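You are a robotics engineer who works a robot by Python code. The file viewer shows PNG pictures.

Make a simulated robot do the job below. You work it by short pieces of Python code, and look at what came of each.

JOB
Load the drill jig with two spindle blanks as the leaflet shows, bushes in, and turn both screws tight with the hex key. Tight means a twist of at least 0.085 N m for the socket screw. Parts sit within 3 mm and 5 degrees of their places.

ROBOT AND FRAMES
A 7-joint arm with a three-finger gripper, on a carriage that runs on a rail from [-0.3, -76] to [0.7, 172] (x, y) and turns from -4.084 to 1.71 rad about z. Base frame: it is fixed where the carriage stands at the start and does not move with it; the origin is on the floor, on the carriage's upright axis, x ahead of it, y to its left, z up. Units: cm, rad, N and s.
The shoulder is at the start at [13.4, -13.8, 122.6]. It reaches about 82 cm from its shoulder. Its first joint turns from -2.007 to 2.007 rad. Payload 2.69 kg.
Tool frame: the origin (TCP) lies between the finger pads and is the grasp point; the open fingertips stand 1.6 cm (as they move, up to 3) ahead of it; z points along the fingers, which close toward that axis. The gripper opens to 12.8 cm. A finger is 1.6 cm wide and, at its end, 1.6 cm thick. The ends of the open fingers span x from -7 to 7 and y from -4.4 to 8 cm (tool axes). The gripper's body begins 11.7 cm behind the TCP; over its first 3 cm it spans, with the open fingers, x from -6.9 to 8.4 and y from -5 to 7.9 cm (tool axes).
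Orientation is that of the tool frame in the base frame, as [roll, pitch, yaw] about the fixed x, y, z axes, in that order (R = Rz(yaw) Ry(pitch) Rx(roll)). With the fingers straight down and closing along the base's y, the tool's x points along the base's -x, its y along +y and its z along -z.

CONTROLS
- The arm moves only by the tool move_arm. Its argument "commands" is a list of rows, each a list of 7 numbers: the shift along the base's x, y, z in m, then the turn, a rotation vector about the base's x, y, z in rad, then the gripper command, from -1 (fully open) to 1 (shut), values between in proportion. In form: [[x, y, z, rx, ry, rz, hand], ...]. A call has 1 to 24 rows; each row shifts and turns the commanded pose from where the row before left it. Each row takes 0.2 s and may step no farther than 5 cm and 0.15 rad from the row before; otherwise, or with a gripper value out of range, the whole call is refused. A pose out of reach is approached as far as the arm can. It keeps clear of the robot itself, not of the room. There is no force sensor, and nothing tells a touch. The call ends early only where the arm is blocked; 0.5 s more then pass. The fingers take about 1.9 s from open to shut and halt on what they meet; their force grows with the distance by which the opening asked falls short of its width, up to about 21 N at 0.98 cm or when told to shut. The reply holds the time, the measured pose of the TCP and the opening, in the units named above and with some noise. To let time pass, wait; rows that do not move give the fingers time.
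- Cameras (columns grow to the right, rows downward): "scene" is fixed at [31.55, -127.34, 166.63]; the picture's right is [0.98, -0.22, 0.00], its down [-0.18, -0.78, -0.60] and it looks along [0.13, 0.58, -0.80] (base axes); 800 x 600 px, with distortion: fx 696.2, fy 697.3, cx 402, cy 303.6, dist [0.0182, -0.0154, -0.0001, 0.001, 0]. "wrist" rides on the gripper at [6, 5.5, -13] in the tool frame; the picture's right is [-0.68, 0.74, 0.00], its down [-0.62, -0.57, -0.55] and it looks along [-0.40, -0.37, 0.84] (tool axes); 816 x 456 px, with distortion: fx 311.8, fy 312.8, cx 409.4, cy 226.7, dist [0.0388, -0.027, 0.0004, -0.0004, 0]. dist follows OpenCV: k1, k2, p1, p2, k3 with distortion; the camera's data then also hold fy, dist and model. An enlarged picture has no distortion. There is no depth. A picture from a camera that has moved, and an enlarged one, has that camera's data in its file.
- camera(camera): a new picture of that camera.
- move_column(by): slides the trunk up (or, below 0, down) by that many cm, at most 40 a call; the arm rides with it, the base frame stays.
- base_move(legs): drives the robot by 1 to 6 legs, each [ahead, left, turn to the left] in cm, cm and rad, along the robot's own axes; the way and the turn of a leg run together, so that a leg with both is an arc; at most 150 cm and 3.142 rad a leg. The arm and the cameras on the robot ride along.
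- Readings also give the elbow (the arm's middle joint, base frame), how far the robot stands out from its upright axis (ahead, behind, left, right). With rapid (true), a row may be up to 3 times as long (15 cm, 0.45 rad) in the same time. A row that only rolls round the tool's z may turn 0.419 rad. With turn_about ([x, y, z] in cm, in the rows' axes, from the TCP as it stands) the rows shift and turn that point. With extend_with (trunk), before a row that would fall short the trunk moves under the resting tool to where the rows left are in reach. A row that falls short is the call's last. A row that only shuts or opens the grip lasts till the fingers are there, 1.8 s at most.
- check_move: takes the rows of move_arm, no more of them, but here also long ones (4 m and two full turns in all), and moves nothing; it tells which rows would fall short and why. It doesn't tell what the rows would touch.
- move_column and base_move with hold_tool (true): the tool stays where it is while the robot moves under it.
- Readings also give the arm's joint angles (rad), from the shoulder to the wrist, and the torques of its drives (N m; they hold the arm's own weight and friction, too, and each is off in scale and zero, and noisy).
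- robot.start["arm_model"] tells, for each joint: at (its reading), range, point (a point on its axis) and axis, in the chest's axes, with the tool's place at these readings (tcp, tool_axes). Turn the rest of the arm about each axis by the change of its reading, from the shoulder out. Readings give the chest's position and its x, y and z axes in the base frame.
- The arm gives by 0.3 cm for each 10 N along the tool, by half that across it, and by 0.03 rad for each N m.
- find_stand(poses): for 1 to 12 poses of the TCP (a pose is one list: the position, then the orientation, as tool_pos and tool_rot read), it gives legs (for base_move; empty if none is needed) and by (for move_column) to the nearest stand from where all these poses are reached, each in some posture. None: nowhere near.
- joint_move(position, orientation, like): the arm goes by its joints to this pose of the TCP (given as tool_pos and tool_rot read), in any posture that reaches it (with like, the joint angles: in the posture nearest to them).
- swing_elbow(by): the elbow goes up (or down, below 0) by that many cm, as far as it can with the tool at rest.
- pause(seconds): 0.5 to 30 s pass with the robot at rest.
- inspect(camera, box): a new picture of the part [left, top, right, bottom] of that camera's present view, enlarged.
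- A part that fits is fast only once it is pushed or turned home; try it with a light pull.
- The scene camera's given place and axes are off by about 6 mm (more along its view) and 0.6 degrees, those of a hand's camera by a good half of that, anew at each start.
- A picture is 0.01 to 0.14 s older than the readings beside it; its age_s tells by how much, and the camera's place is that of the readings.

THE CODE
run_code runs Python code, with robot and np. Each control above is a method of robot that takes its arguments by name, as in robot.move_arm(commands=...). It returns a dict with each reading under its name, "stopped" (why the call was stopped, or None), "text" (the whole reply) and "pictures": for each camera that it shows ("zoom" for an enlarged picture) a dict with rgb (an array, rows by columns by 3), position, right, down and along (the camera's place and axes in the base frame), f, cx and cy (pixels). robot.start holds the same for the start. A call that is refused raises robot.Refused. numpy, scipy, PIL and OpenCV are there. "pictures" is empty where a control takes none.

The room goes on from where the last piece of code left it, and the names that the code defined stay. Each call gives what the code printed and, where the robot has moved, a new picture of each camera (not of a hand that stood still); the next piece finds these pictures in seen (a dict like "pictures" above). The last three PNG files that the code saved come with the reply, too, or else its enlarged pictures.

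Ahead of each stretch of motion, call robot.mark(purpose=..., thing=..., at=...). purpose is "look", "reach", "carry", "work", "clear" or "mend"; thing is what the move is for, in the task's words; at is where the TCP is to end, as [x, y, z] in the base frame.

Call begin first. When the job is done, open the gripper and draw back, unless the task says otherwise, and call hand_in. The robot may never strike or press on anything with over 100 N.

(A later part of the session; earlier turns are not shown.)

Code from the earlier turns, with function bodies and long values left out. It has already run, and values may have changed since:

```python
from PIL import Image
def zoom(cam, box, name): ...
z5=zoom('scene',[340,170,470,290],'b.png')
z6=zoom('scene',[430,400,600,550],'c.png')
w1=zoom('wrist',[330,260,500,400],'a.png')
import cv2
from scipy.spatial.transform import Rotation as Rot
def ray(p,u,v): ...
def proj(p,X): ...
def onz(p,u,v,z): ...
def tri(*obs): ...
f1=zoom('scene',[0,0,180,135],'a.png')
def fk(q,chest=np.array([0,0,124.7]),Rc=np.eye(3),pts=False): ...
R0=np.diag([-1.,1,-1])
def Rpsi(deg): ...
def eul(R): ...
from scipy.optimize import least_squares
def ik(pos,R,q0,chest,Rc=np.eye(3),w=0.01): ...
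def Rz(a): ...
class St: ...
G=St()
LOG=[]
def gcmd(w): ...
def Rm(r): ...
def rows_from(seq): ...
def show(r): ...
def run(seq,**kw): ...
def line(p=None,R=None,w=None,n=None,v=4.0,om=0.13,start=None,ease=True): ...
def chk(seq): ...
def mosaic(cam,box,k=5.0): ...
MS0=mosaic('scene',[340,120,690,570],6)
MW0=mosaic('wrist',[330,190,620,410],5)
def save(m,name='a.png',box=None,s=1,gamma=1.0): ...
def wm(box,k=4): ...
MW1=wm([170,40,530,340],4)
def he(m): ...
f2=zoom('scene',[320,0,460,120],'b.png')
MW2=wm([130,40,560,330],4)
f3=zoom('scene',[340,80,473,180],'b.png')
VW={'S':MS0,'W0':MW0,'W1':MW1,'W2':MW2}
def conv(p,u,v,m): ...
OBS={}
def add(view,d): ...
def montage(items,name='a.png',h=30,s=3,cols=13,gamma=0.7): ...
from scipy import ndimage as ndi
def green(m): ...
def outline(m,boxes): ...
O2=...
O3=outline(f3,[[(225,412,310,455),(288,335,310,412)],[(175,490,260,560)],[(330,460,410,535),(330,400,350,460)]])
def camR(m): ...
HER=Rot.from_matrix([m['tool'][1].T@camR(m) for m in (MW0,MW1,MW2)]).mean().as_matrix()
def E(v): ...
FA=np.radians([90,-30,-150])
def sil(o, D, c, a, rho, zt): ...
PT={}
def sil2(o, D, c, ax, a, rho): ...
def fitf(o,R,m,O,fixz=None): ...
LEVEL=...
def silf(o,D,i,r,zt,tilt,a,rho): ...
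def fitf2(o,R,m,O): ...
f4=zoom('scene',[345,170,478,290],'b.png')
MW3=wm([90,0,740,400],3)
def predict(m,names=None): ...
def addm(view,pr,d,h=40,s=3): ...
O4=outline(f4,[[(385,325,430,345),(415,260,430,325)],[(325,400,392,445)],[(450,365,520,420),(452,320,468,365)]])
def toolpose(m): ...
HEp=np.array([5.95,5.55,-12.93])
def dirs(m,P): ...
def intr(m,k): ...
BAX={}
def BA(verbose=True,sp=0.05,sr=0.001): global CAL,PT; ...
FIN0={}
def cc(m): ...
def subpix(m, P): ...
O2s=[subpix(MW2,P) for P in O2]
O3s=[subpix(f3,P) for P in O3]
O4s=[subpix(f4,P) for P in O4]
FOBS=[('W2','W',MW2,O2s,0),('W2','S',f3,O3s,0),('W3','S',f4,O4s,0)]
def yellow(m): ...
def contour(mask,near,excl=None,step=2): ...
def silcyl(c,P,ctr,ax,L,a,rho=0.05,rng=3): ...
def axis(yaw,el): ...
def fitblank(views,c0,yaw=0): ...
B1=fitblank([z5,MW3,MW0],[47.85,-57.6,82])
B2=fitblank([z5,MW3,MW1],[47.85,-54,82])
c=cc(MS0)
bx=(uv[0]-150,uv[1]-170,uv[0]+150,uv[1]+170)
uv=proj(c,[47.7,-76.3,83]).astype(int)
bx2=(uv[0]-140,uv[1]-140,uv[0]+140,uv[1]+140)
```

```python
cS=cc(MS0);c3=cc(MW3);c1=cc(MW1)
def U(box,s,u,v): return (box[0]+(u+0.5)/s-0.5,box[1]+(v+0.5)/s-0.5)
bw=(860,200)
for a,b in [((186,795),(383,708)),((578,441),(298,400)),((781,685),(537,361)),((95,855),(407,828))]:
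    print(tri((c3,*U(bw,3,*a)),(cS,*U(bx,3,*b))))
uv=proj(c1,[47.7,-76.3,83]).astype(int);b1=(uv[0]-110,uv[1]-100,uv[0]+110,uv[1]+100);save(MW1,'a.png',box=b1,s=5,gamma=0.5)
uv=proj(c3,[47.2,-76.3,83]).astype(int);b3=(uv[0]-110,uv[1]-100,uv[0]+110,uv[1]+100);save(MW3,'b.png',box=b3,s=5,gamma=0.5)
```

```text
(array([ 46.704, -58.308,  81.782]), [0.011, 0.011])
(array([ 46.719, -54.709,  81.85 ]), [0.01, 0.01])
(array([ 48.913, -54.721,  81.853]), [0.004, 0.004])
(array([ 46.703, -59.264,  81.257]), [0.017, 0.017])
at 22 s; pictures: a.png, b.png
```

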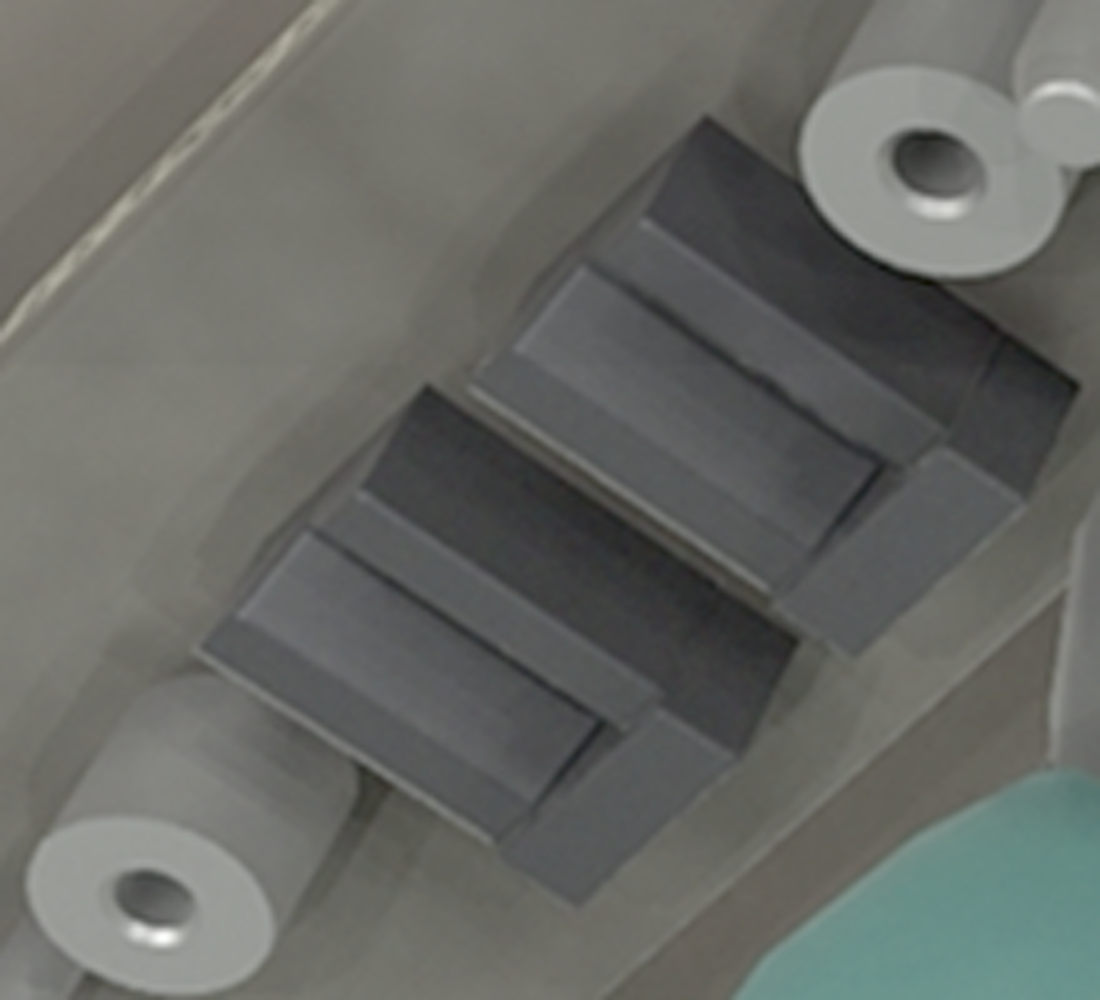

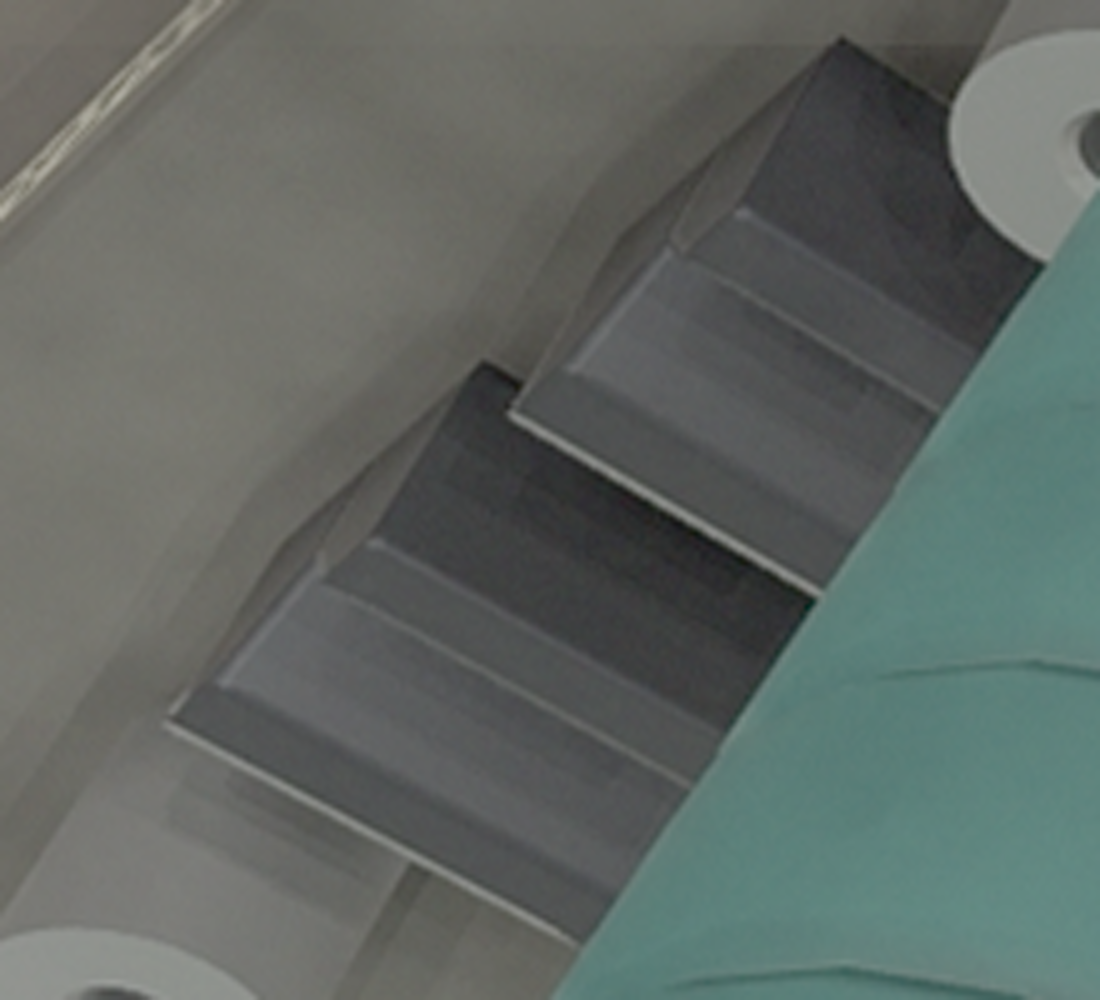

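```python
VV={'v1_fl':((276,173),(643,221),(741,211)),'v1_nl':((355,472),(470,388),(510,414)),'v1_ni':((340,402),(516,351),(570,371)),'v2_fl':((415,677),(358,494),(373,541)),'v2_nl':((497,985),(197,650),(167,722)),'v2_ni':((483,912),(237,617),(220,685)),
'v1_stop_fr':((819,63),(1024,500),None),'v1_stop_fl':((706,85),(944,449),None),'v1_stop_nr':((908,353),(849,657),None),'v2_stop_fr':((971,561),(737,758),None),'v2_stop_fl':((857,580),(657,708),None),'v2_stop_nr':((1064,863),(577,907),None),'v2_stop_nl':((946,888),(499,857),None),'v1_base':((267,292),(707,116),(842,38))}
for k,(a,b,c) in VV.items():
    o=[(cS,*U(bx2,4,*a)),(c1,*U(b1,5,*b))]+([(c3,*U(b3,5,*c))] if c else []);print(k,*tri(*o))
for k in ['post1','post2','bigpin','smallpin','boltA','boltB','boltC','boltD']: print(k,PT[k])
# table height from the feet of things
print(tri((cc(z6),490,204),(cc(w1),375,329)))
```

```text
v1_fl [ 46.641 -73.394  83.235] [0.009, 0.021, 0.023]
v1_nl [ 46.613 -75.57   83.248] [0.006, 0.026, 0.022]
v1_ni [ 46.655 -75.06   83.232] [0.014, 0.024, 0.013]
v2_fl [ 46.617 -77.024  83.228] [0.005, 0.023, 0.022]
v2_nl [ 46.591 -79.174  83.242] [0.01, 0.027, 0.02]
v2_ni [ 46.631 -78.677  83.241] [0.01, 0.024, 0.02]
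v1_stop_fr [ 49.988 -73.411  83.377] [0.008, 0.008]
v1_stop_fl [ 49.292 -73.429  83.394] [0.002, 0.002]
v1_stop_nr [ 49.97  -75.56   83.411] [0.012, 0.012]
v2_stop_fr [ 49.97  -77.032  83.376] [0.009, 0.009]
v2_stop_fl [ 49.272 -77.031  83.401] [0.013, 0.013]
v2_stop_nr [ 49.972 -79.166  83.396] [0.002, 0.002]
v2_stop_nl [ 49.27  -79.175  83.384] [0.01, 0.01]
v1_base [ 46.634 -73.38   81.92 ] [0.005, 0.023, 0.02]
post1 [ 47.73  -71.275  83.567]
post2 [ 47.678 -81.293  83.568]
bigpin [ 47.734 -68.756  85.477]
smallpin [ 47.67  -83.815  85.477]
boltA [ 45.349 -66.648  82.233]
boltB [ 50.176 -66.672  82.232]
boltC [ 45.225 -85.907  82.234]
boltD [ 50.052 -85.938  82.235]
(array([ 57.02 , -92.425,  80.254]), [0.012, 0.012])
at 22 s; pictures: none, as the robot has not moved
```

```python
def edgepts(m):
    g=green(m).astype(np.uint8);cs,_=cv2.findContours(g,cv2.RETR_LIST,cv2.CHAIN_APPROX_NONE)
    P=np.vstack([c[:,0] for c in cs if len(c)>80]).astype(float)[::3];H,W=g.shape
    P=P[(P[:,0]>7)&(P[:,0]<W-8)&(P[:,1]>7)&(P[:,1]<H-8)]
    im=m['rgb'].astype(np.float32);gn=im[...,1]-im[...,0];gs=ndi.gaussian_filter(g.astype(np.float32),3);gy,gx=np.gradient(gs)
    I=(P[:,1].astype(int),P[:,0].astype(int));N=-np.c_[gx[I],gy[I]];N/=np.linalg.norm(N,axis=1)[:,None]+1e-9
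    t=np.linspace(-5,5,41);pr=ndi.map_coordinates(gn,[P[:,1,None]+t*N[:,1,None],P[:,0,None]+t*N[:,0,None]],order=1)
    a,b=pr[:,:6].mean(1),pr[:,-6:].mean(1);k=(pr<((a+b)/2)[:,None]).argmax(1);ok=a-b>8
    return (P+t[k][:,None]*N)[ok],N[ok]
def fingerpts(m,tp,fp,tol=0.2,back=1.6):
    # outline points of the three fingertips near the model; tp = tool pose
    c=cc(m);P,N=edgepts(m);o=tp[1].T@(c['position']-tp[0]);R=tp[1].T@camR(c);out=[]
    for i in range(3):
        ctr=np.r_[fp[0]*np.cos(FA[i]),fp[0]*np.sin(FA[i]),fp[1]];D=dirs(c,P)@R.T
        near=np.linalg.norm(np.cross(D,ctr-[0,0,0.8]-o),axis=1)<2.2;Pi,Ni,D=P[near],N[near],D[near]
        if not len(Pi): out.append(Pi);continue
        d=silf(o,D,i,*fp,CAL['a'],CAL['rho']);d2=silf(o,dirs(c,Pi+3*Ni)@R.T,i,*fp,CAL['a'],CAL['rho'])
        t=((ctr-o)[:2]@D[:,:2].T)/np.sum(D[:,:2]**2,1);z=o[2]+t*D[:,2]
        step=3*np.linalg.norm(ctr-o)/c['f']
        out.append(Pi[(np.abs(d)<tol)&(z>fp[1]-back)&(d2-d>0.5*step)])
    return out
def fitfingers(views,tp,fp):
    fp=np.array(fp,float)
    for tol in (0.4,0.12):
        V=[]
        for m in views:
            c=cc(m);O=fingerpts(m,tp,fp,tol);V.append((tp[1].T@(c['position']-tp[0]),[dirs(c,P)@(tp[1].T@camR(c)).T for P in O]))
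        f=lambda x:np.concatenate([silf(o,D[i],i,*x,CAL['a'],CAL['rho']) for o,D in V for i in range(3) if len(D[i])])
        s=least_squares(f,fp,loss='soft_l1',f_scale=0.02);fp=s.x
    print('fingers r,ztip,lean',fp,'rms',s.fun.std().round(3),len(s.fun));return fp
fitfingers([MW0],MW0['tfit'],[7.2,1.5,0]);fitfingers([f1],MW0['tfit'],[7.2,1.5,0]);fitfingers([MW3],MW3['tfit'],[2.28,2.8,0]);fitfingers([f4],MW3['tfit'],[2.28,2.8,0]);fitfingers([f2],MW1['tfit'],[2.28,2.8,0])
# proximal link of the far finger from the scene: axis fit
c=cc(f3);tp=MW2['tfit'];o=tp[1].T@(c['position']-tp[0]);R=tp[1].T@camR(c)
for i,pts in [(1,[(137,110),(166,270)]),(2,[(428,90),(410,240)])]:
    n=np.array([-np.sin(FA[i]),np.cos(FA[i]),0]);e=np.array([np.cos(FA[i]),np.sin(FA[i]),0])
    for D in dirs(c,np.array(pts,float))@R.T:
        X=o-D*(o@n)/(D@n);print(i,'r',X@e,'z',X[2])
```

```text
fingers r,ztip,lean [ 7.167  1.433 -0.062] rms 0.005 106
fingers r,ztip,lean [ 7.202  1.404 -0.021] rms 0.042 153
fingers r,ztip,lean [ 2.26   2.774 -0.027] rms 0.007 171
fingers r,ztip,lean [ 2.256  2.805 -0.031] rms 0.025 92
fingers r,ztip,lean [ 2.268  2.781 -0.028] rms 0.018 137
1 r 3.9164394809213765 z -11.010106005647671
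1 r 3.3749344224568696 z -6.1731760354720535
2 r 3.8437141472518674 z -10.40011204522547
2 r 3.3998997269656552 z -6.014860091719768
at 22 s; pictures: none, as the robot has not moved
```

```python
def tipz(w): return 2.82-(6.95-np.sqrt(6.95**2-(w/2+0.8-3.01)**2))
def fmodel(w): return np.array([w/2+0.79,tipz(w),-0.025])
def sync(tp): G.p=np.array(tp[0],float);G.R=tp[1].copy()
sync(MW3['tfit'])
Rg=Rz(-0.011)@R0
r=run(line([47.81,-57.91,85.3],R=Rg,w=2.2,n=2))
def szoom(X,half=66):
    S=robot.start['pictures']['scene'];u,v=proj(S,X);return robot.inspect(camera='scene',box=[int(u-half),int(v-half*0.75),int(u+half),int(v+half*0.75)])['pictures']['zoom']
def wz(box):
    m=robot.inspect(camera='wrist',box=list(box))['pictures']['zoom'];m['w']=G.last['grip_width'];return m
def localize(wv,sv,terms,w=None,sp=0.1,sr=0.0012,verbose=True):
    # wv: wrist picture; sv: scene zoom with the fingers; terms: functions of the corrected wrist camera
    p0,R0_=toolpose(wv);w=G.last['grip_width'] if w is None else w;fp=fmodel(w);x=np.zeros(6);base=cc({k:v for k,v in wv.items() if k!='fit'})
    try: fp=fitfingers([dict(wv,fit=(p0+R0_@CAL['hp'],R0_@CAL['hR']))],(p0,R0_),fp) if False else fp
    except Exception as e: print(e)
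    def cam(x):
        p=p0+x[:3];R=E(x[3:])@R0_;c=dict(base);Rc=R@CAL['hR'];c.update(position=p+R@CAL['hp'],right=Rc[:,0],down=Rc[:,1],along=Rc[:,2]);return p,R,c
    for tol in (0.3,0.12):
        if sv is not None:
            p,R,c=cam(x);cs=cc(sv);DD=[dirs(cs,P)@camR(cs).T for P in fingerpts(sv,(p,R),fp,tol)]
        def f(x):
            p,R,c=cam(x);r=[x[:3]/sp,x[3:]/sr]+[t(c) for t in terms]
            if sv is not None:
                n=sum(len(D) for D in DD);r+=[silf(R.T@(cs['position']-p),DD[i]@R,i,*fp,CAL['a'],CAL['rho'])/(0.02*np.sqrt(max(n,4)/4)) for i in range(3) if len(DD[i])]
            return np.concatenate(r)
        s=least_squares(f,x,loss='soft_l1',f_scale=1.0,x_scale=[.1]*3+[.002]*3);x=s.x
    p,R,c=cam(x);wv['fit']=(c['position'],camR(c));wv['tfit']=(p,R)
    if verbose: print('tool',p,'rot vs cmd',Rot.from_matrix(R@G.R.T).as_rotvec(),'cmd',G.p,'corr',x,'cost',round(s.cost,1))
    return p,R
def blankterm(m,B):
    P=contour(yellow(m),proj(cc(m),B[:3]),green(m),step=4);H,W=m['rgb'].shape[:2];P=P[(P[:,0]>3)&(P[:,0]<W-4)&(P[:,1]>3)&(P[:,1]<H-4)]
    return lambda c:silcyl(c,P,B[:3],axis(B[3],B[4]),3.8,0.35)/(0.01*np.sqrt(len(P)/6))
a=wz([330,90,550,240]);b=szoom([47.8,-57.7,84]);tp=localize(a,b,[blankterm(a,B1),blankterm(a,B2)])
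save(a,'a.png');save(b,'b.png')
```

```text
t 23.7 pos [ 47.64 -57.8   85.3 ] cmd [ 47.81 -57.91  85.3 ] drot [ 0.004 -0.    -0.002] w 2.24 stopped None
  q [-0.562  0.241  0.644  2.199 -0.08   0.347  0.237] tau [ -0.53  -1.18 -12.42  -1.54   0.25   0.31   0.05] elbow [37.91, -60.79, 134.58] chest [-0.36, -75.63, 113.55]
tool [ 47.718 -57.812  85.232] rot vs cmd [ 0.     0.002 -0.002] cmd [ 47.81 -57.91  85.3 ] corr [ 0.109  0.036 -0.065  0.     0.     0.   ] cost 9.7
at 24 s; pictures: scene, wrist, a.png, b.png
```

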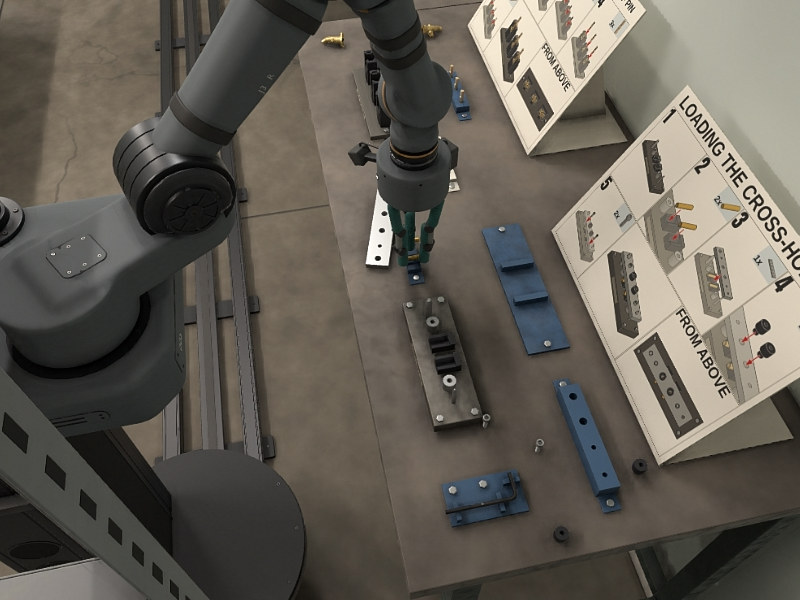

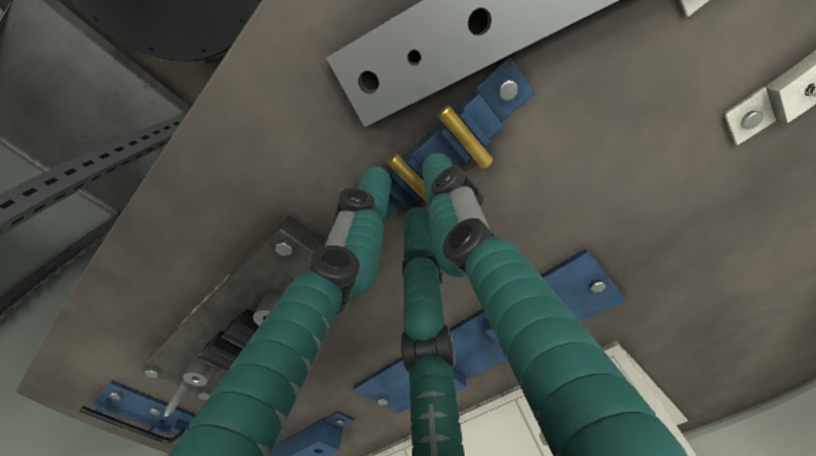

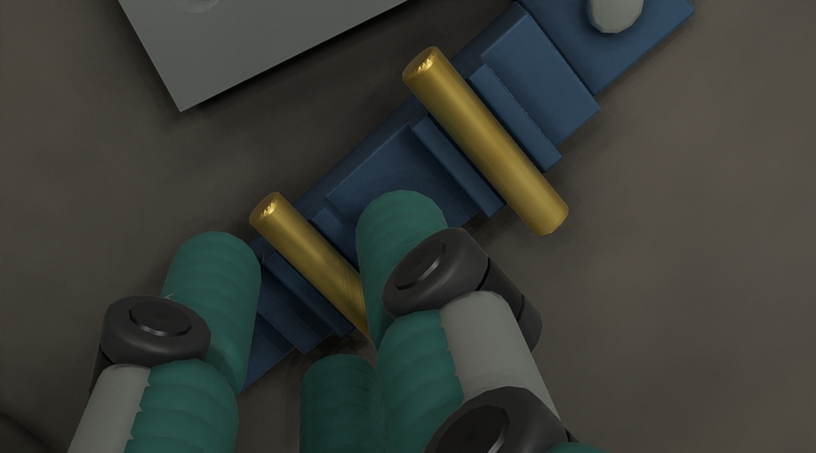

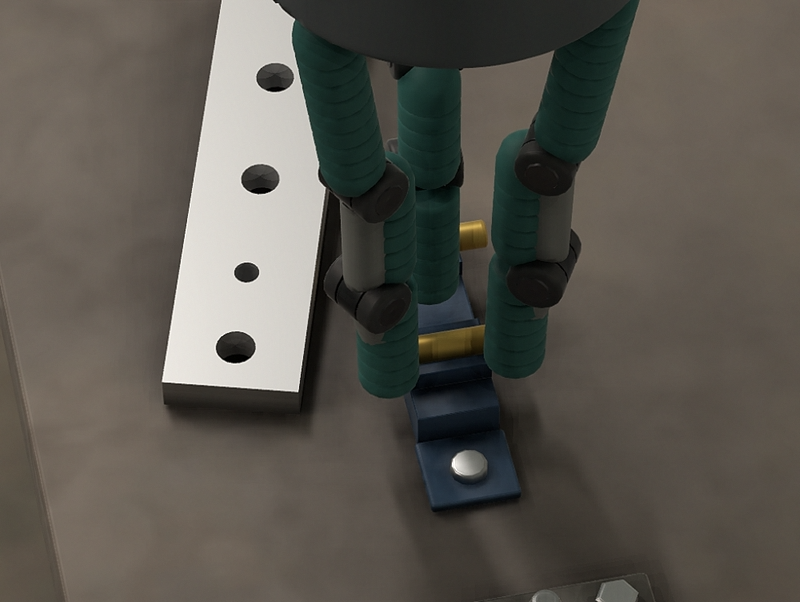

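```python
sync(tp)
seq=line([47.81,-57.91,84.62],R=Rg,n=1)+[(np.array([47.81,-57.91,84.60]),Rg,2.2),(np.array([47.81,-57.91,84.52]),Rg,1.6),(np.array([47.81,-57.91,84.50]),Rg,0.9),(np.array([47.81,-57.91,84.50]),Rg,0.9)]
r=run(seq)
a=wz([330,90,550,240]);b=szoom([47.8,-57.7,84]);tp=localize(a,b,[blankterm(a,B2)])
fitfingers([a],tp,fmodel(r['grip_width']))
def heldblank(views,c0,yaw=0,el=0):
    V=[]
    for m in views:
        c=cc(m);mk=yellow(m);uv=proj(c,c0);P=[]
        lab,n=ndi.label(mk);ex=ndi.binary_dilation(green(m)|(m['rgb'].max(2)<25),iterations=5)
        for l in range(1,n+1):
            if (lab==l).sum()<80: continue
            cs,_=cv2.findContours(ndi.binary_fill_holes(lab==l).astype(np.uint8),cv2.RETR_EXTERNAL,cv2.CHAIN_APPROX_NONE);Q=max(cs,key=len)[:,0];Q=Q[~ex[Q[:,1],Q[:,0]]][::2].astype(float)
            if len(Q) and np.median(np.abs(silcyl(c,Q,np.array(c0),axis(yaw,el),3.8,0.35)))<0.45: P.append(Q)
        if P: V.append((c,np.vstack(P)))
    f=lambda x:np.concatenate([silcyl(c,P,x[:3],axis(x[3],x[4]),3.8,0.35) for c,P in V])
    s=least_squares(f,np.r_[c0,yaw,el],loss='cauchy',f_scale=0.02);print('blank',s.x,np.median(np.abs(s.fun)).round(3),[len(P) for c,P in V]);return s.x
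x=heldblank([a,b],B1[:3]);print('in tool',tp[1].T@(x[:3]-tp[0]))
save(a,'a.png');save(b,'b.png')
```

```text
t 25.4 pos [ 47.7  -57.83  84.63] cmd [ 47.81 -57.91  84.5 ] drot [ 0.005  0.002 -0.002] w 1.54 stopped None
  q [-0.557  0.241  0.663  2.196 -0.07   0.33   0.232] tau [  0.08  -0.7  -12.26  -0.96   0.31   0.26   0.02] elbow [38.59, -61.25, 134.1] chest [-0.37, -75.62, 113.55]
tool [ 47.792 -57.923  84.68 ] rot vs cmd [0.002 0.003 0.   ] cmd [ 47.81 -57.91  84.5 ] corr [ 0.1    0.    -0.083 -0.     0.     0.   ] cost 23.3
fingers r,ztip,lean [ 1.48   2.651 -0.02 ] rms 0.006 150
blank [ 47.769 -57.531  82.215  -0.04    0.04 ] 0.006 [44]
in tool [0.02  0.388 2.466]
at 25 s; pictures: scene, wrist, a.png, b.png
```

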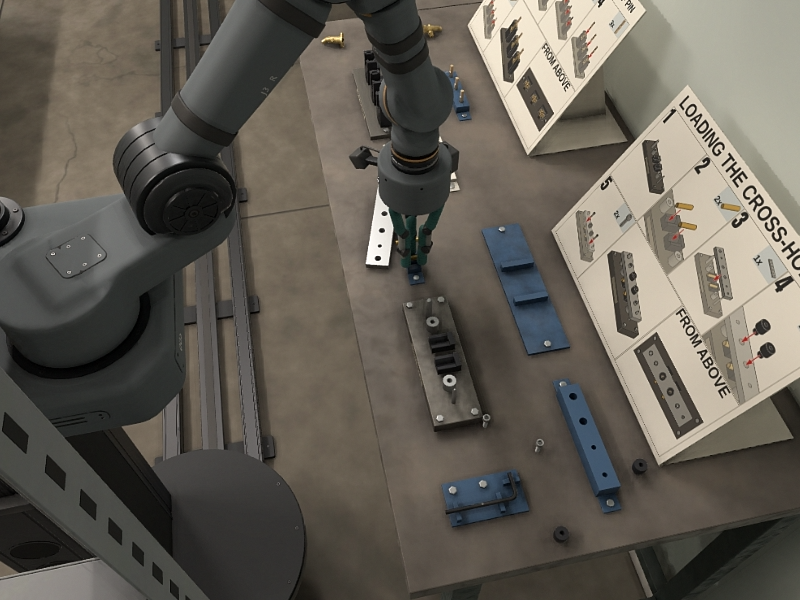

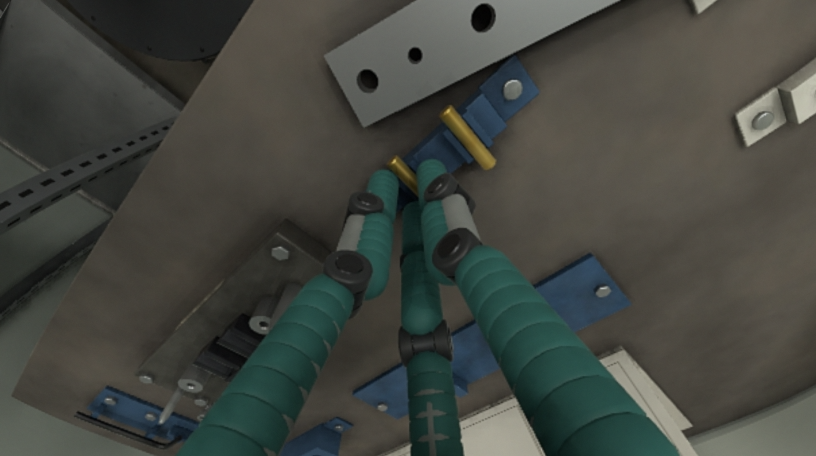

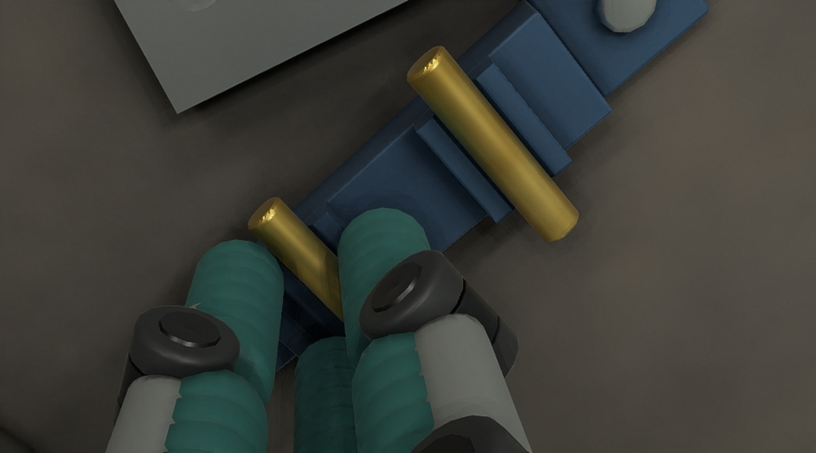

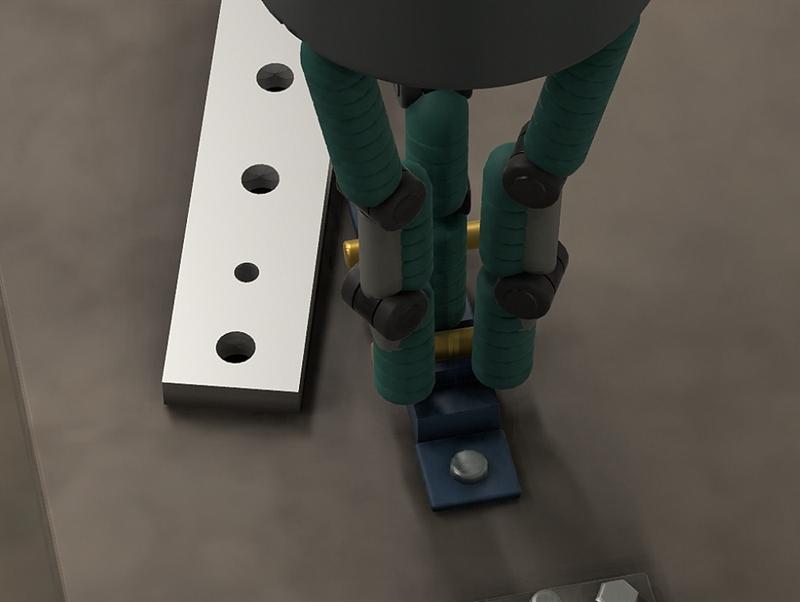

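```python
CH=np.array([-0.35,-75.64,113.55])
for r_ in LOG[-3:]: print(fk(np.array(r_['joint angles']),CH)[0],r_['tool_pos'],r_['joint torques'])
c=cc(a)
for B in (B1,B2):
    res=blankterm(a,B)(c);print(res.round(1))
tp2=localize(a,b,[blankterm(a,B2),blankterm(a,B1)],w=1.38)
tp2=localize(a,None,[blankterm(a,B2),blankterm(a,B1)],w=1.38)
tp2=localize(a,b,[],w=1.38)
```

```text
[ 47.847 -57.976  88.117] [48.13, -57.99, 88.29] [-0.45, -0.75, -12.11, -1.91, 0.44, 0.3, 0.03]
[ 47.586 -57.683  85.165] [47.64, -57.8, 85.3] [-0.53, -1.18, -12.42, -1.54, 0.25, 0.31, 0.05]
[ 47.676 -57.849  84.62 ] [47.7, -57.83, 84.63] [0.08, -0.7, -12.26, -0.96, 0.31, 0.26, 0.02]
[-0.2 -0.7 -0.6 -0.7 -0.2 -0.3 -0.2 -0.1  0.7  1.3  0.9  0.5  0.5  0.1  1.2  0.8  1.2  0.8  0.8  0.9  0.9  0.9  1.   1.   1.1  0.6  0.6 -2.2 -1.8
 -1.3 -0.9 -0.9 -0.9 -1.  -1.  -1.  -1.1 -1.1 -0.7 -0.3  0.2  0.1  0.1 -0.5]
[ 0.2 -0.1 -0.  -0.1 -0.3 -0.3 -0.2 -0.3 -0.1  0.3  0.7  0.8  0.4  0.3  0.1 -0.1 -0.3 -0.4 -0.6 -0.8 -0.9 -0.6 -0.7 -0.9 -0.8 -1.  -0.9 -0.7 -0.6
 -0.5 -0.4 -0.3 -0.2 -0.  -0.2 -0.1  0.  -0.2 -0.1  0.1  0.2  0.   0.4  0.5  0.7  0.5  0.6  0.4  0.5  0.4  0.5  0.2 -0.  -0.1 -0.3 -0.2 -0.2  0.
 -0.1 -0.3 -0.1 -0.1  0.1  0.2  0.3  0.4  0.4  0.2  0.3  0.4  0.1 -0.1 -0.3 -0.2 -0.1 -0.3 -0.3 -0.2 -0.1 -0.  -0.3 -0.2 -0.1 -0.3 -0.2 -0.2 -0.1
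 -0.3 -0.2 -0.1 -0.4 -0.3 -0.2 -0.4 -0.3 -0.3 -0.2 -0.1 -0.3 -0.2  0.1  0.2  0.2  0.1]
tool [ 47.799 -57.922  84.625] rot vs cmd [ 0.002  0.003 -0.   ] cmd [ 47.81 -57.91  84.5 ] corr [ 0.107  0.001 -0.139  0.    -0.    -0.   ] cost 16.3
tool [ 47.802 -57.924  84.616] rot vs cmd [ 0.002  0.003 -0.   ] cmd [ 47.81 -57.91  84.5 ] corr [ 0.11  -0.001 -0.147  0.    -0.    -0.   ] cost 13.8
tool [ 47.777 -58.002  84.733] rot vs cmd [0.002 0.003 0.   ] cmd [ 47.81 -57.91  84.5 ] corr [ 0.085 -0.079 -0.03  -0.    -0.     0.   ] cost 3.0
at 25 s; pictures: none, as the robot has not moved
```

```python
robot.mark(purpose='carry',thing='spindle blank',at=[47.33,-78.47,86.1])
r=run(line(G.p+[0,0,1.2],n=2))
a=wz([330,90,550,240]);b=szoom([47.8,-57.7,84]);tp=localize(a,b,[blankterm(a,B2)],w=1.38)
fitfingers([a],tp,fmodel(r['grip_width']))
x=heldblank([a,b],B1[:3]+[0,0,1.1]);print('in tool',tp[1].T@(x[:3]-tp[0]))
print(fk(np.array(r['joint angles']),CH)[0])
save(a,'a.png');save(b,'b.png')
```

```text
t 26.2 pos [ 47.71 -57.99  85.86] cmd [ 47.81 -57.91  85.7 ] drot [ 0.004  0.002 -0.002] w 1.54 stopped None
  q [-0.553  0.237  0.625  2.199 -0.084  0.37   0.227] tau [ -0.24  -0.87 -11.92  -1.42   0.3    0.28   0.07] elbow [37.47, -61.32, 134.96] chest [-0.37, -75.63, 113.55]
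tool [ 47.798 -58.022  85.8  ] rot vs cmd [0.001 0.005 0.   ] cmd [ 47.81 -57.91  85.7 ] corr [ 0.079 -0.01  -0.018  0.    -0.     0.   ] cost 7.6
fingers r,ztip,lean [ 1.479  2.65  -0.021] rms 0.006 149
blank [ 47.833 -57.666  83.093  -0.004   0.081] 0.004 [51, 8]
in tool [-0.043  0.353  2.707]
[ 47.681 -57.934  85.74 ]
at 26 s; pictures: scene, wrist, a.png, b.png
```

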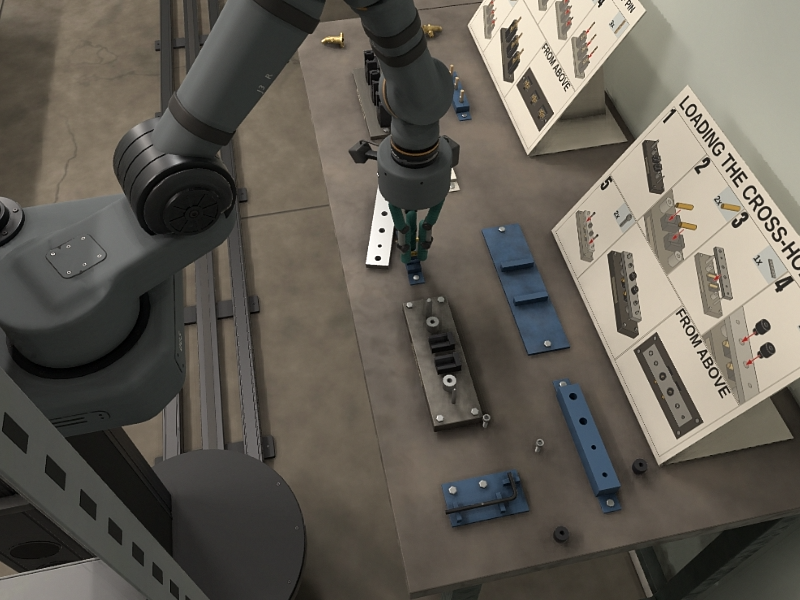

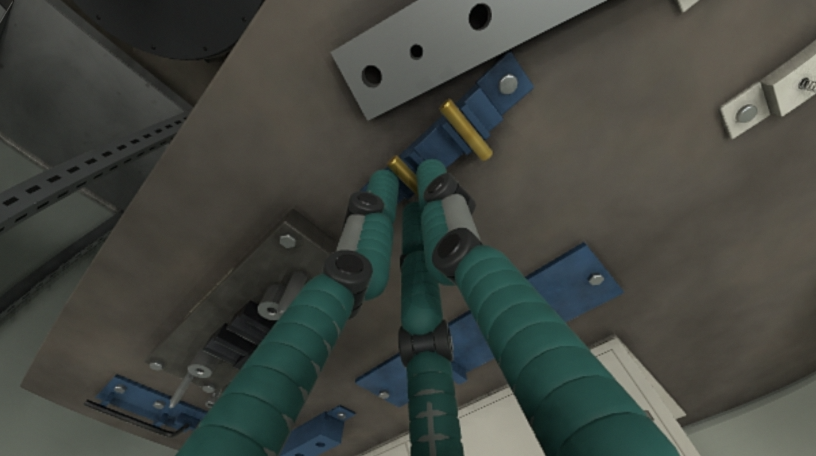

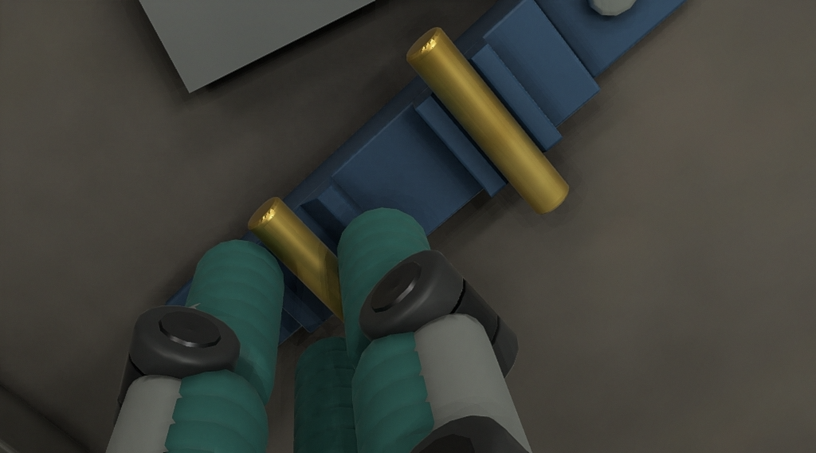

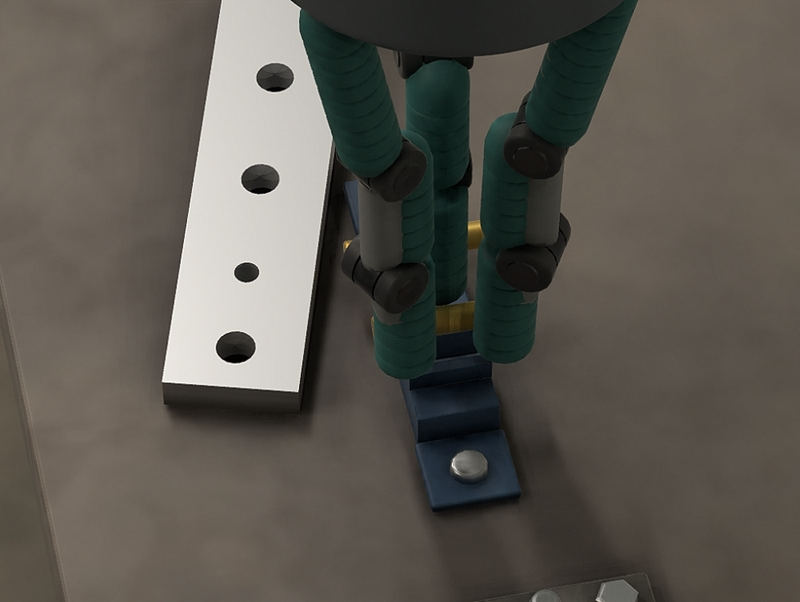

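```python
def circ(c,r,n=36,nz=(0,0,1)):
    nz=np.array(nz,float);nz/=np.linalg.norm(nz);e1=np.cross([0,1,0],nz) if abs(nz[1])<0.9 else np.cross([1,0,0],nz);e1/=np.linalg.norm(e1);e2=np.cross(nz,e1);t=np.arange(n)*2*np.pi/n
    return np.array(c)+r*(np.outer(np.cos(t),e1)+np.outer(np.sin(t),e2)),np.outer(-np.sin(t),e1)+np.outer(np.cos(t),e2)
def seg(a,b,n=10,m=0.06):
    a=np.array(a,float);b=np.array(b,float);t=np.linspace(m,1-m,n)[:,None];return a+t*(b-a),np.tile((b-a)/np.linalg.norm(b-a),(n,1))
def cat(L): return np.vstack([l[0] for l in L]),np.vstack([l[1] for l in L])
def projn(c,X):
    d=(X-c['position'])@np.array([c['right'],c['down'],c['along']]).T;return np.c_[c['cx']+c['f']*d[:,0]/d[:,2],c['cy']+c.get('fy',c['f'])*d[:,1]/d[:,2]]
def findedges(m,c,X,T,rad=4,coarse=0,mask=None,thr=0.012):
    if '_g' not in m:
        m['_g']=ndi.gaussian_filter(np.sqrt(m['rgb'].astype(np.float32).mean(2)/255),1.0);m['_m']=ndi.binary_dilation(ndi.binary_opening(green(m),iterations=2),iterations=6)
    g=m['_g'];H,W=g.shape;P=projn(c,X);Q=projn(c,X+0.01*T)-P;Q/=np.linalg.norm(Q,axis=1)[:,None];N=np.c_[-Q[:,1],Q[:,0]]
    mk=m['_m'] if mask is None else m['_m']|mask
    def vis(P):
        ok=(P[:,0]>6)&(P[:,0]<W-7)&(P[:,1]>6)&(P[:,1]<H-7);ok[ok]=~mk[P[ok,1].astype(int),P[ok,0].astype(int)];return ok
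    sam=lambda P:ndi.map_coordinates(g,[P[...,1],P[...,0]],order=1,mode='nearest')
    if coarse:
        ok=vis(P);S=np.stack(np.meshgrid(*[np.arange(-coarse,coarse+1,1.)]*2),-1).reshape(-1,2);PP=P[ok][None]+S[:,None]
        sc=np.minimum(np.abs(sam(PP+N[ok])-sam(PP-N[ok])),0.06).sum(1);P=P+S[sc.argmax()]
    ok=vis(P);t=np.arange(-rad,rad+0.01,0.25);PP=P[:,None]+t[None,:,None]*N[:,None]
    pr=np.abs(sum(sam(PP+0.7*N[:,None]+k*Q[:,None])-sam(PP-0.7*N[:,None]+k*Q[:,None]) for k in (-1.5,0,1.5)))/3
    k=(pr*np.exp(-(t/rad)**2*0.5)).argmax(1);ok&=(pr[np.arange(len(k)),k]>thr)&(k>0)&(k<len(t)-1)
    return ok,P+t[k][:,None]*N,N
def edgeterm(m,model,c=None,coarse=14,rad=4,mask=None,neff=12):
    X,T=model;ok,P,N=findedges(m,c or cc(m),X,T,rad,coarse,mask);X,P,N=X[ok],P[ok],N[ok];m['_e']=P
    return lambda c:np.sum((projn(c,X)-P)*N,1)/(0.7*np.sqrt(max(1,len(X)/neff)))
def overlay(m,model,name='a.png',gamma=0.7,s=1,box=None):
    im=(255*(m['rgb']/255.)**gamma).astype(np.uint8);o=np.zeros(2)
    if box is not None: im=im[box[1]:box[3],box[0]:box[2]];o=np.array(box[:2])
    im=cv2.resize(im,None,fx=s,fy=s,interpolation=cv2.INTER_CUBIC)
    for u,v in (projn(cc(m),model[0])-o+0.5)*s-0.5:
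        if abs(u)<1e4 and abs(v)<1e4: cv2.circle(im,(int(round(u*8)),int(round(v*8))),8,(255,0,0),-1,cv2.LINE_AA,3)
    Image.fromarray(im).save(name)
def fitmodel(views,fn,x0,rads=(6,3,2),coarse=0,prior=None,masks=None,verbose=True):
    x=np.array(x0,float)
    for j,rad in enumerate(rads):
        X,T=fn(x);V=[]
        for i,m in enumerate(views):
            c=cc(m);ok,P,N=findedges(m,c,X,T,rad,coarse if j==0 else 0,masks[i] if masks else None);V.append((c,ok,P[ok],N[ok]))
        f=lambda x:np.concatenate([np.sum((projn(c,fn(x)[0][ok])-P)*N,1) for c,ok,P,N in V]+([(x-x0)/np.array(prior)] if prior is not None else []))
        s=least_squares(f,x,loss='cauchy',f_scale=1.0,x_scale='jac');x=s.x
    if verbose: print('fit',x,'med',np.median(np.abs(s.fun)).round(2),[int(v[1].sum()) for v in V])
    return x
x=fitmodel([MS0,MW1],lambda x:circ(x[:3],x[3]),np.r_[PT['post1'],0.87]);x=fitmodel([MS0,MW1,MW3,MW0],lambda x:circ(x[:3],x[3]),np.r_[PT['post2'],0.87])
RP=x[3]
JO=np.array([47.704,-76.285,0]);JR=Rz(-0.0052)
def J(x,y,z): return JO+JR@np.array([x,y,z])
L=[circ(PT['post1'],RP),circ(PT['post2'],RP)]
for yc in (1.805,-1.805):
    L+=[seg(J(-1.09,yc+1.08,83.24),J(1.56,yc+1.08,83.24)),seg(J(-1.09,yc-1.08,83.24),J(1.56,yc-1.08,83.24)),seg(J(2.28,yc-1.08,83.39),J(2.28,yc+1.08,83.39))]
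JIG=cat(L)
uv=proj(cS,[47.7,-76.3,83]).astype(int);overlay(MS0,JIG,'a.png',s=2,box=(uv[0]-160,uv[1]-220,uv[0]+160,uv[1]+220))
def spline(pts,R1=None,w=None,v=3.5,om=0.13,n=None,rspan=(0,1),wspan=(0,1),cut=0.5):
    # polyline from the present pose with rounded corners, eased at both ends
    P=[G.p]+[np.array(p,float) for p in pts];C_=[P[0]]
    for i in range(1,len(P)-1):
        a,b=P[i-1]-P[i],P[i+1]-P[i];d=cut*min(np.linalg.norm(a)*(1.4 if i==1 else 1),np.linalg.norm(b)*(1.4 if i==len(P)-2 else 1))
        A,B=P[i]+a/np.linalg.norm(a)*d,P[i]+b/np.linalg.norm(b)*d;C_+=[(1-t)**2*A+2*t*(1-t)*P[i]+t*t*B for t in np.linspace(0,1,12)]
    C_=np.array(C_+[P[-1]]);s=np.r_[0,np.cumsum(np.linalg.norm(np.diff(C_,axis=0),axis=1))]+np.arange(len(C_))*1e-9
    rv=np.zeros(3) if R1 is None else (R1 if np.ndim(R1)==1 else Rot.from_matrix(R1@G.R.T).as_rotvec());w=G.w if w is None else w
    if n is None: n=int(np.ceil(max(1.3*s[-1]/v,1.3*np.linalg.norm(rv)/om/(rspan[1]-rspan[0]),2)))
    t=np.arange(1,n+1)/n;u=t-0.6*np.sin(2*np.pi*t)/(2*np.pi)*0.5
    sp=lambda span:np.clip((u-span[0])/(span[1]-span[0]),0,1)
    return [(np.array([np.interp(ui*s[-1],s,C_[:,k]) for k in range(3)]),E(rv*ri)@G.R,G.w+(w-G.w)*wi) for ui,ri,wi in zip(u,sp(rspan),sp(wspan))]
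sync(tp);Rj=Rz(-0.005)@R0
seq=spline([[47.8,-58.5,90.3],[47.3,-78.47,90.3],[47.3,-78.47,87.0]],Rj,v=3.2);print(np.array([s[0] for s in seq]));chk(seq)
q,e=ik(seq[-1][0],Rj,np.array(G.last['joint angles']),CH);print(q,e)
```

```text
fit [ 47.731 -71.268  83.608   0.904] med 0.03 [36, 33]
fit [ 47.674 -81.307  83.583   0.903] med 0.26 [36, 36, 36, 36]
[[ 47.799 -58.215  87.472]
 [ 47.786 -58.927  89.204]
 [ 47.741 -60.865  90.235]
 [ 47.675 -63.502  90.3  ]
 [ 47.601 -66.439  90.3  ]
 [ 47.525 -69.487  90.3  ]
 [ 47.451 -72.423  90.3  ]
 [ 47.385 -75.064  90.3  ]
 [ 47.329 -77.293  90.107]
 [ 47.302 -78.405  88.68 ]
 [ 47.3   -78.47   87.   ]]
every row is in reach
[-0.151  0.346  0.523  2.365 -0.074  0.293 -0.264] 9.058394847545714e-06
at 26 s; pictures: scene, wrist, a.png
```

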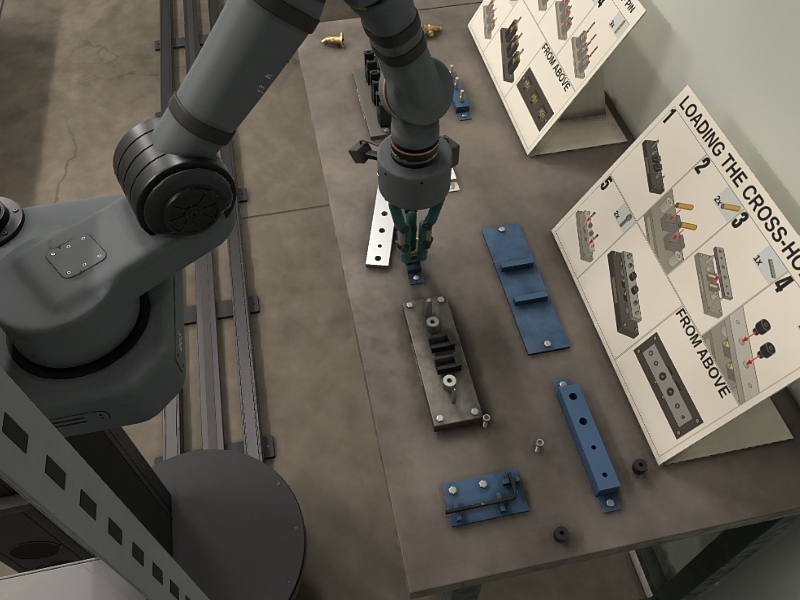

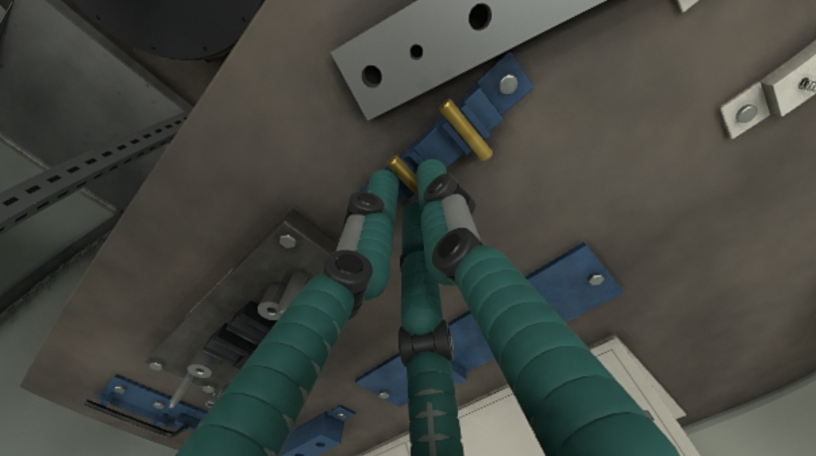

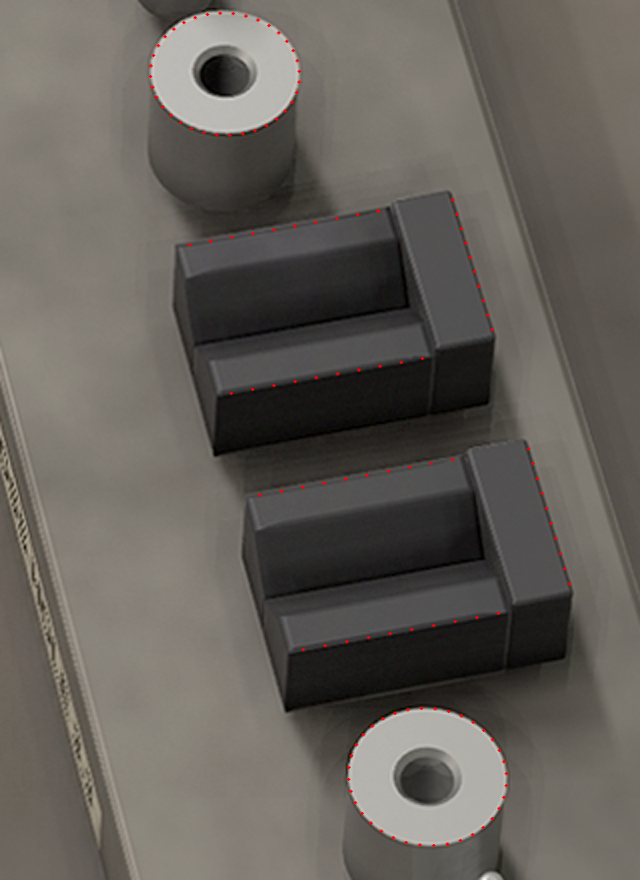

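```python
r=run(seq)
MW4=wm([180,0,700,330],3);b=szoom([47.5,-78,85])
tp=localize(MW4,b,[edgeterm(MW4,JIG)],w=1.38)
overlay(MW4,JIG,'a.png');save(b,'b.png')
print(fk(np.array(r['joint angles']),CH)[0])
```

```text
t 28.8 pos [ 47.29 -78.25  87.04] cmd [ 47.3  -78.47  87.  ] drot [-0.001 -0.005  0.002] w 1.47 stopped None
  q [-0.148  0.335  0.518  2.381 -0.073  0.272 -0.25 ] tau [ -0.42  -0.74 -11.21  -1.32   0.42   0.13   0.02] elbow [38.28, -76.5, 136.85] chest [-0.37, -75.62, 113.55]
tool [ 47.305 -78.478  87.009] rot vs cmd [-0.003 -0.005  0.006] cmd [ 47.3  -78.47  87.  ] corr [ 0.068 -0.057 -0.12   0.    -0.     0.001] cost 15.9
[ 47.187 -78.278  86.982]
at 29 s; pictures: scene, wrist, a.png, b.png
```

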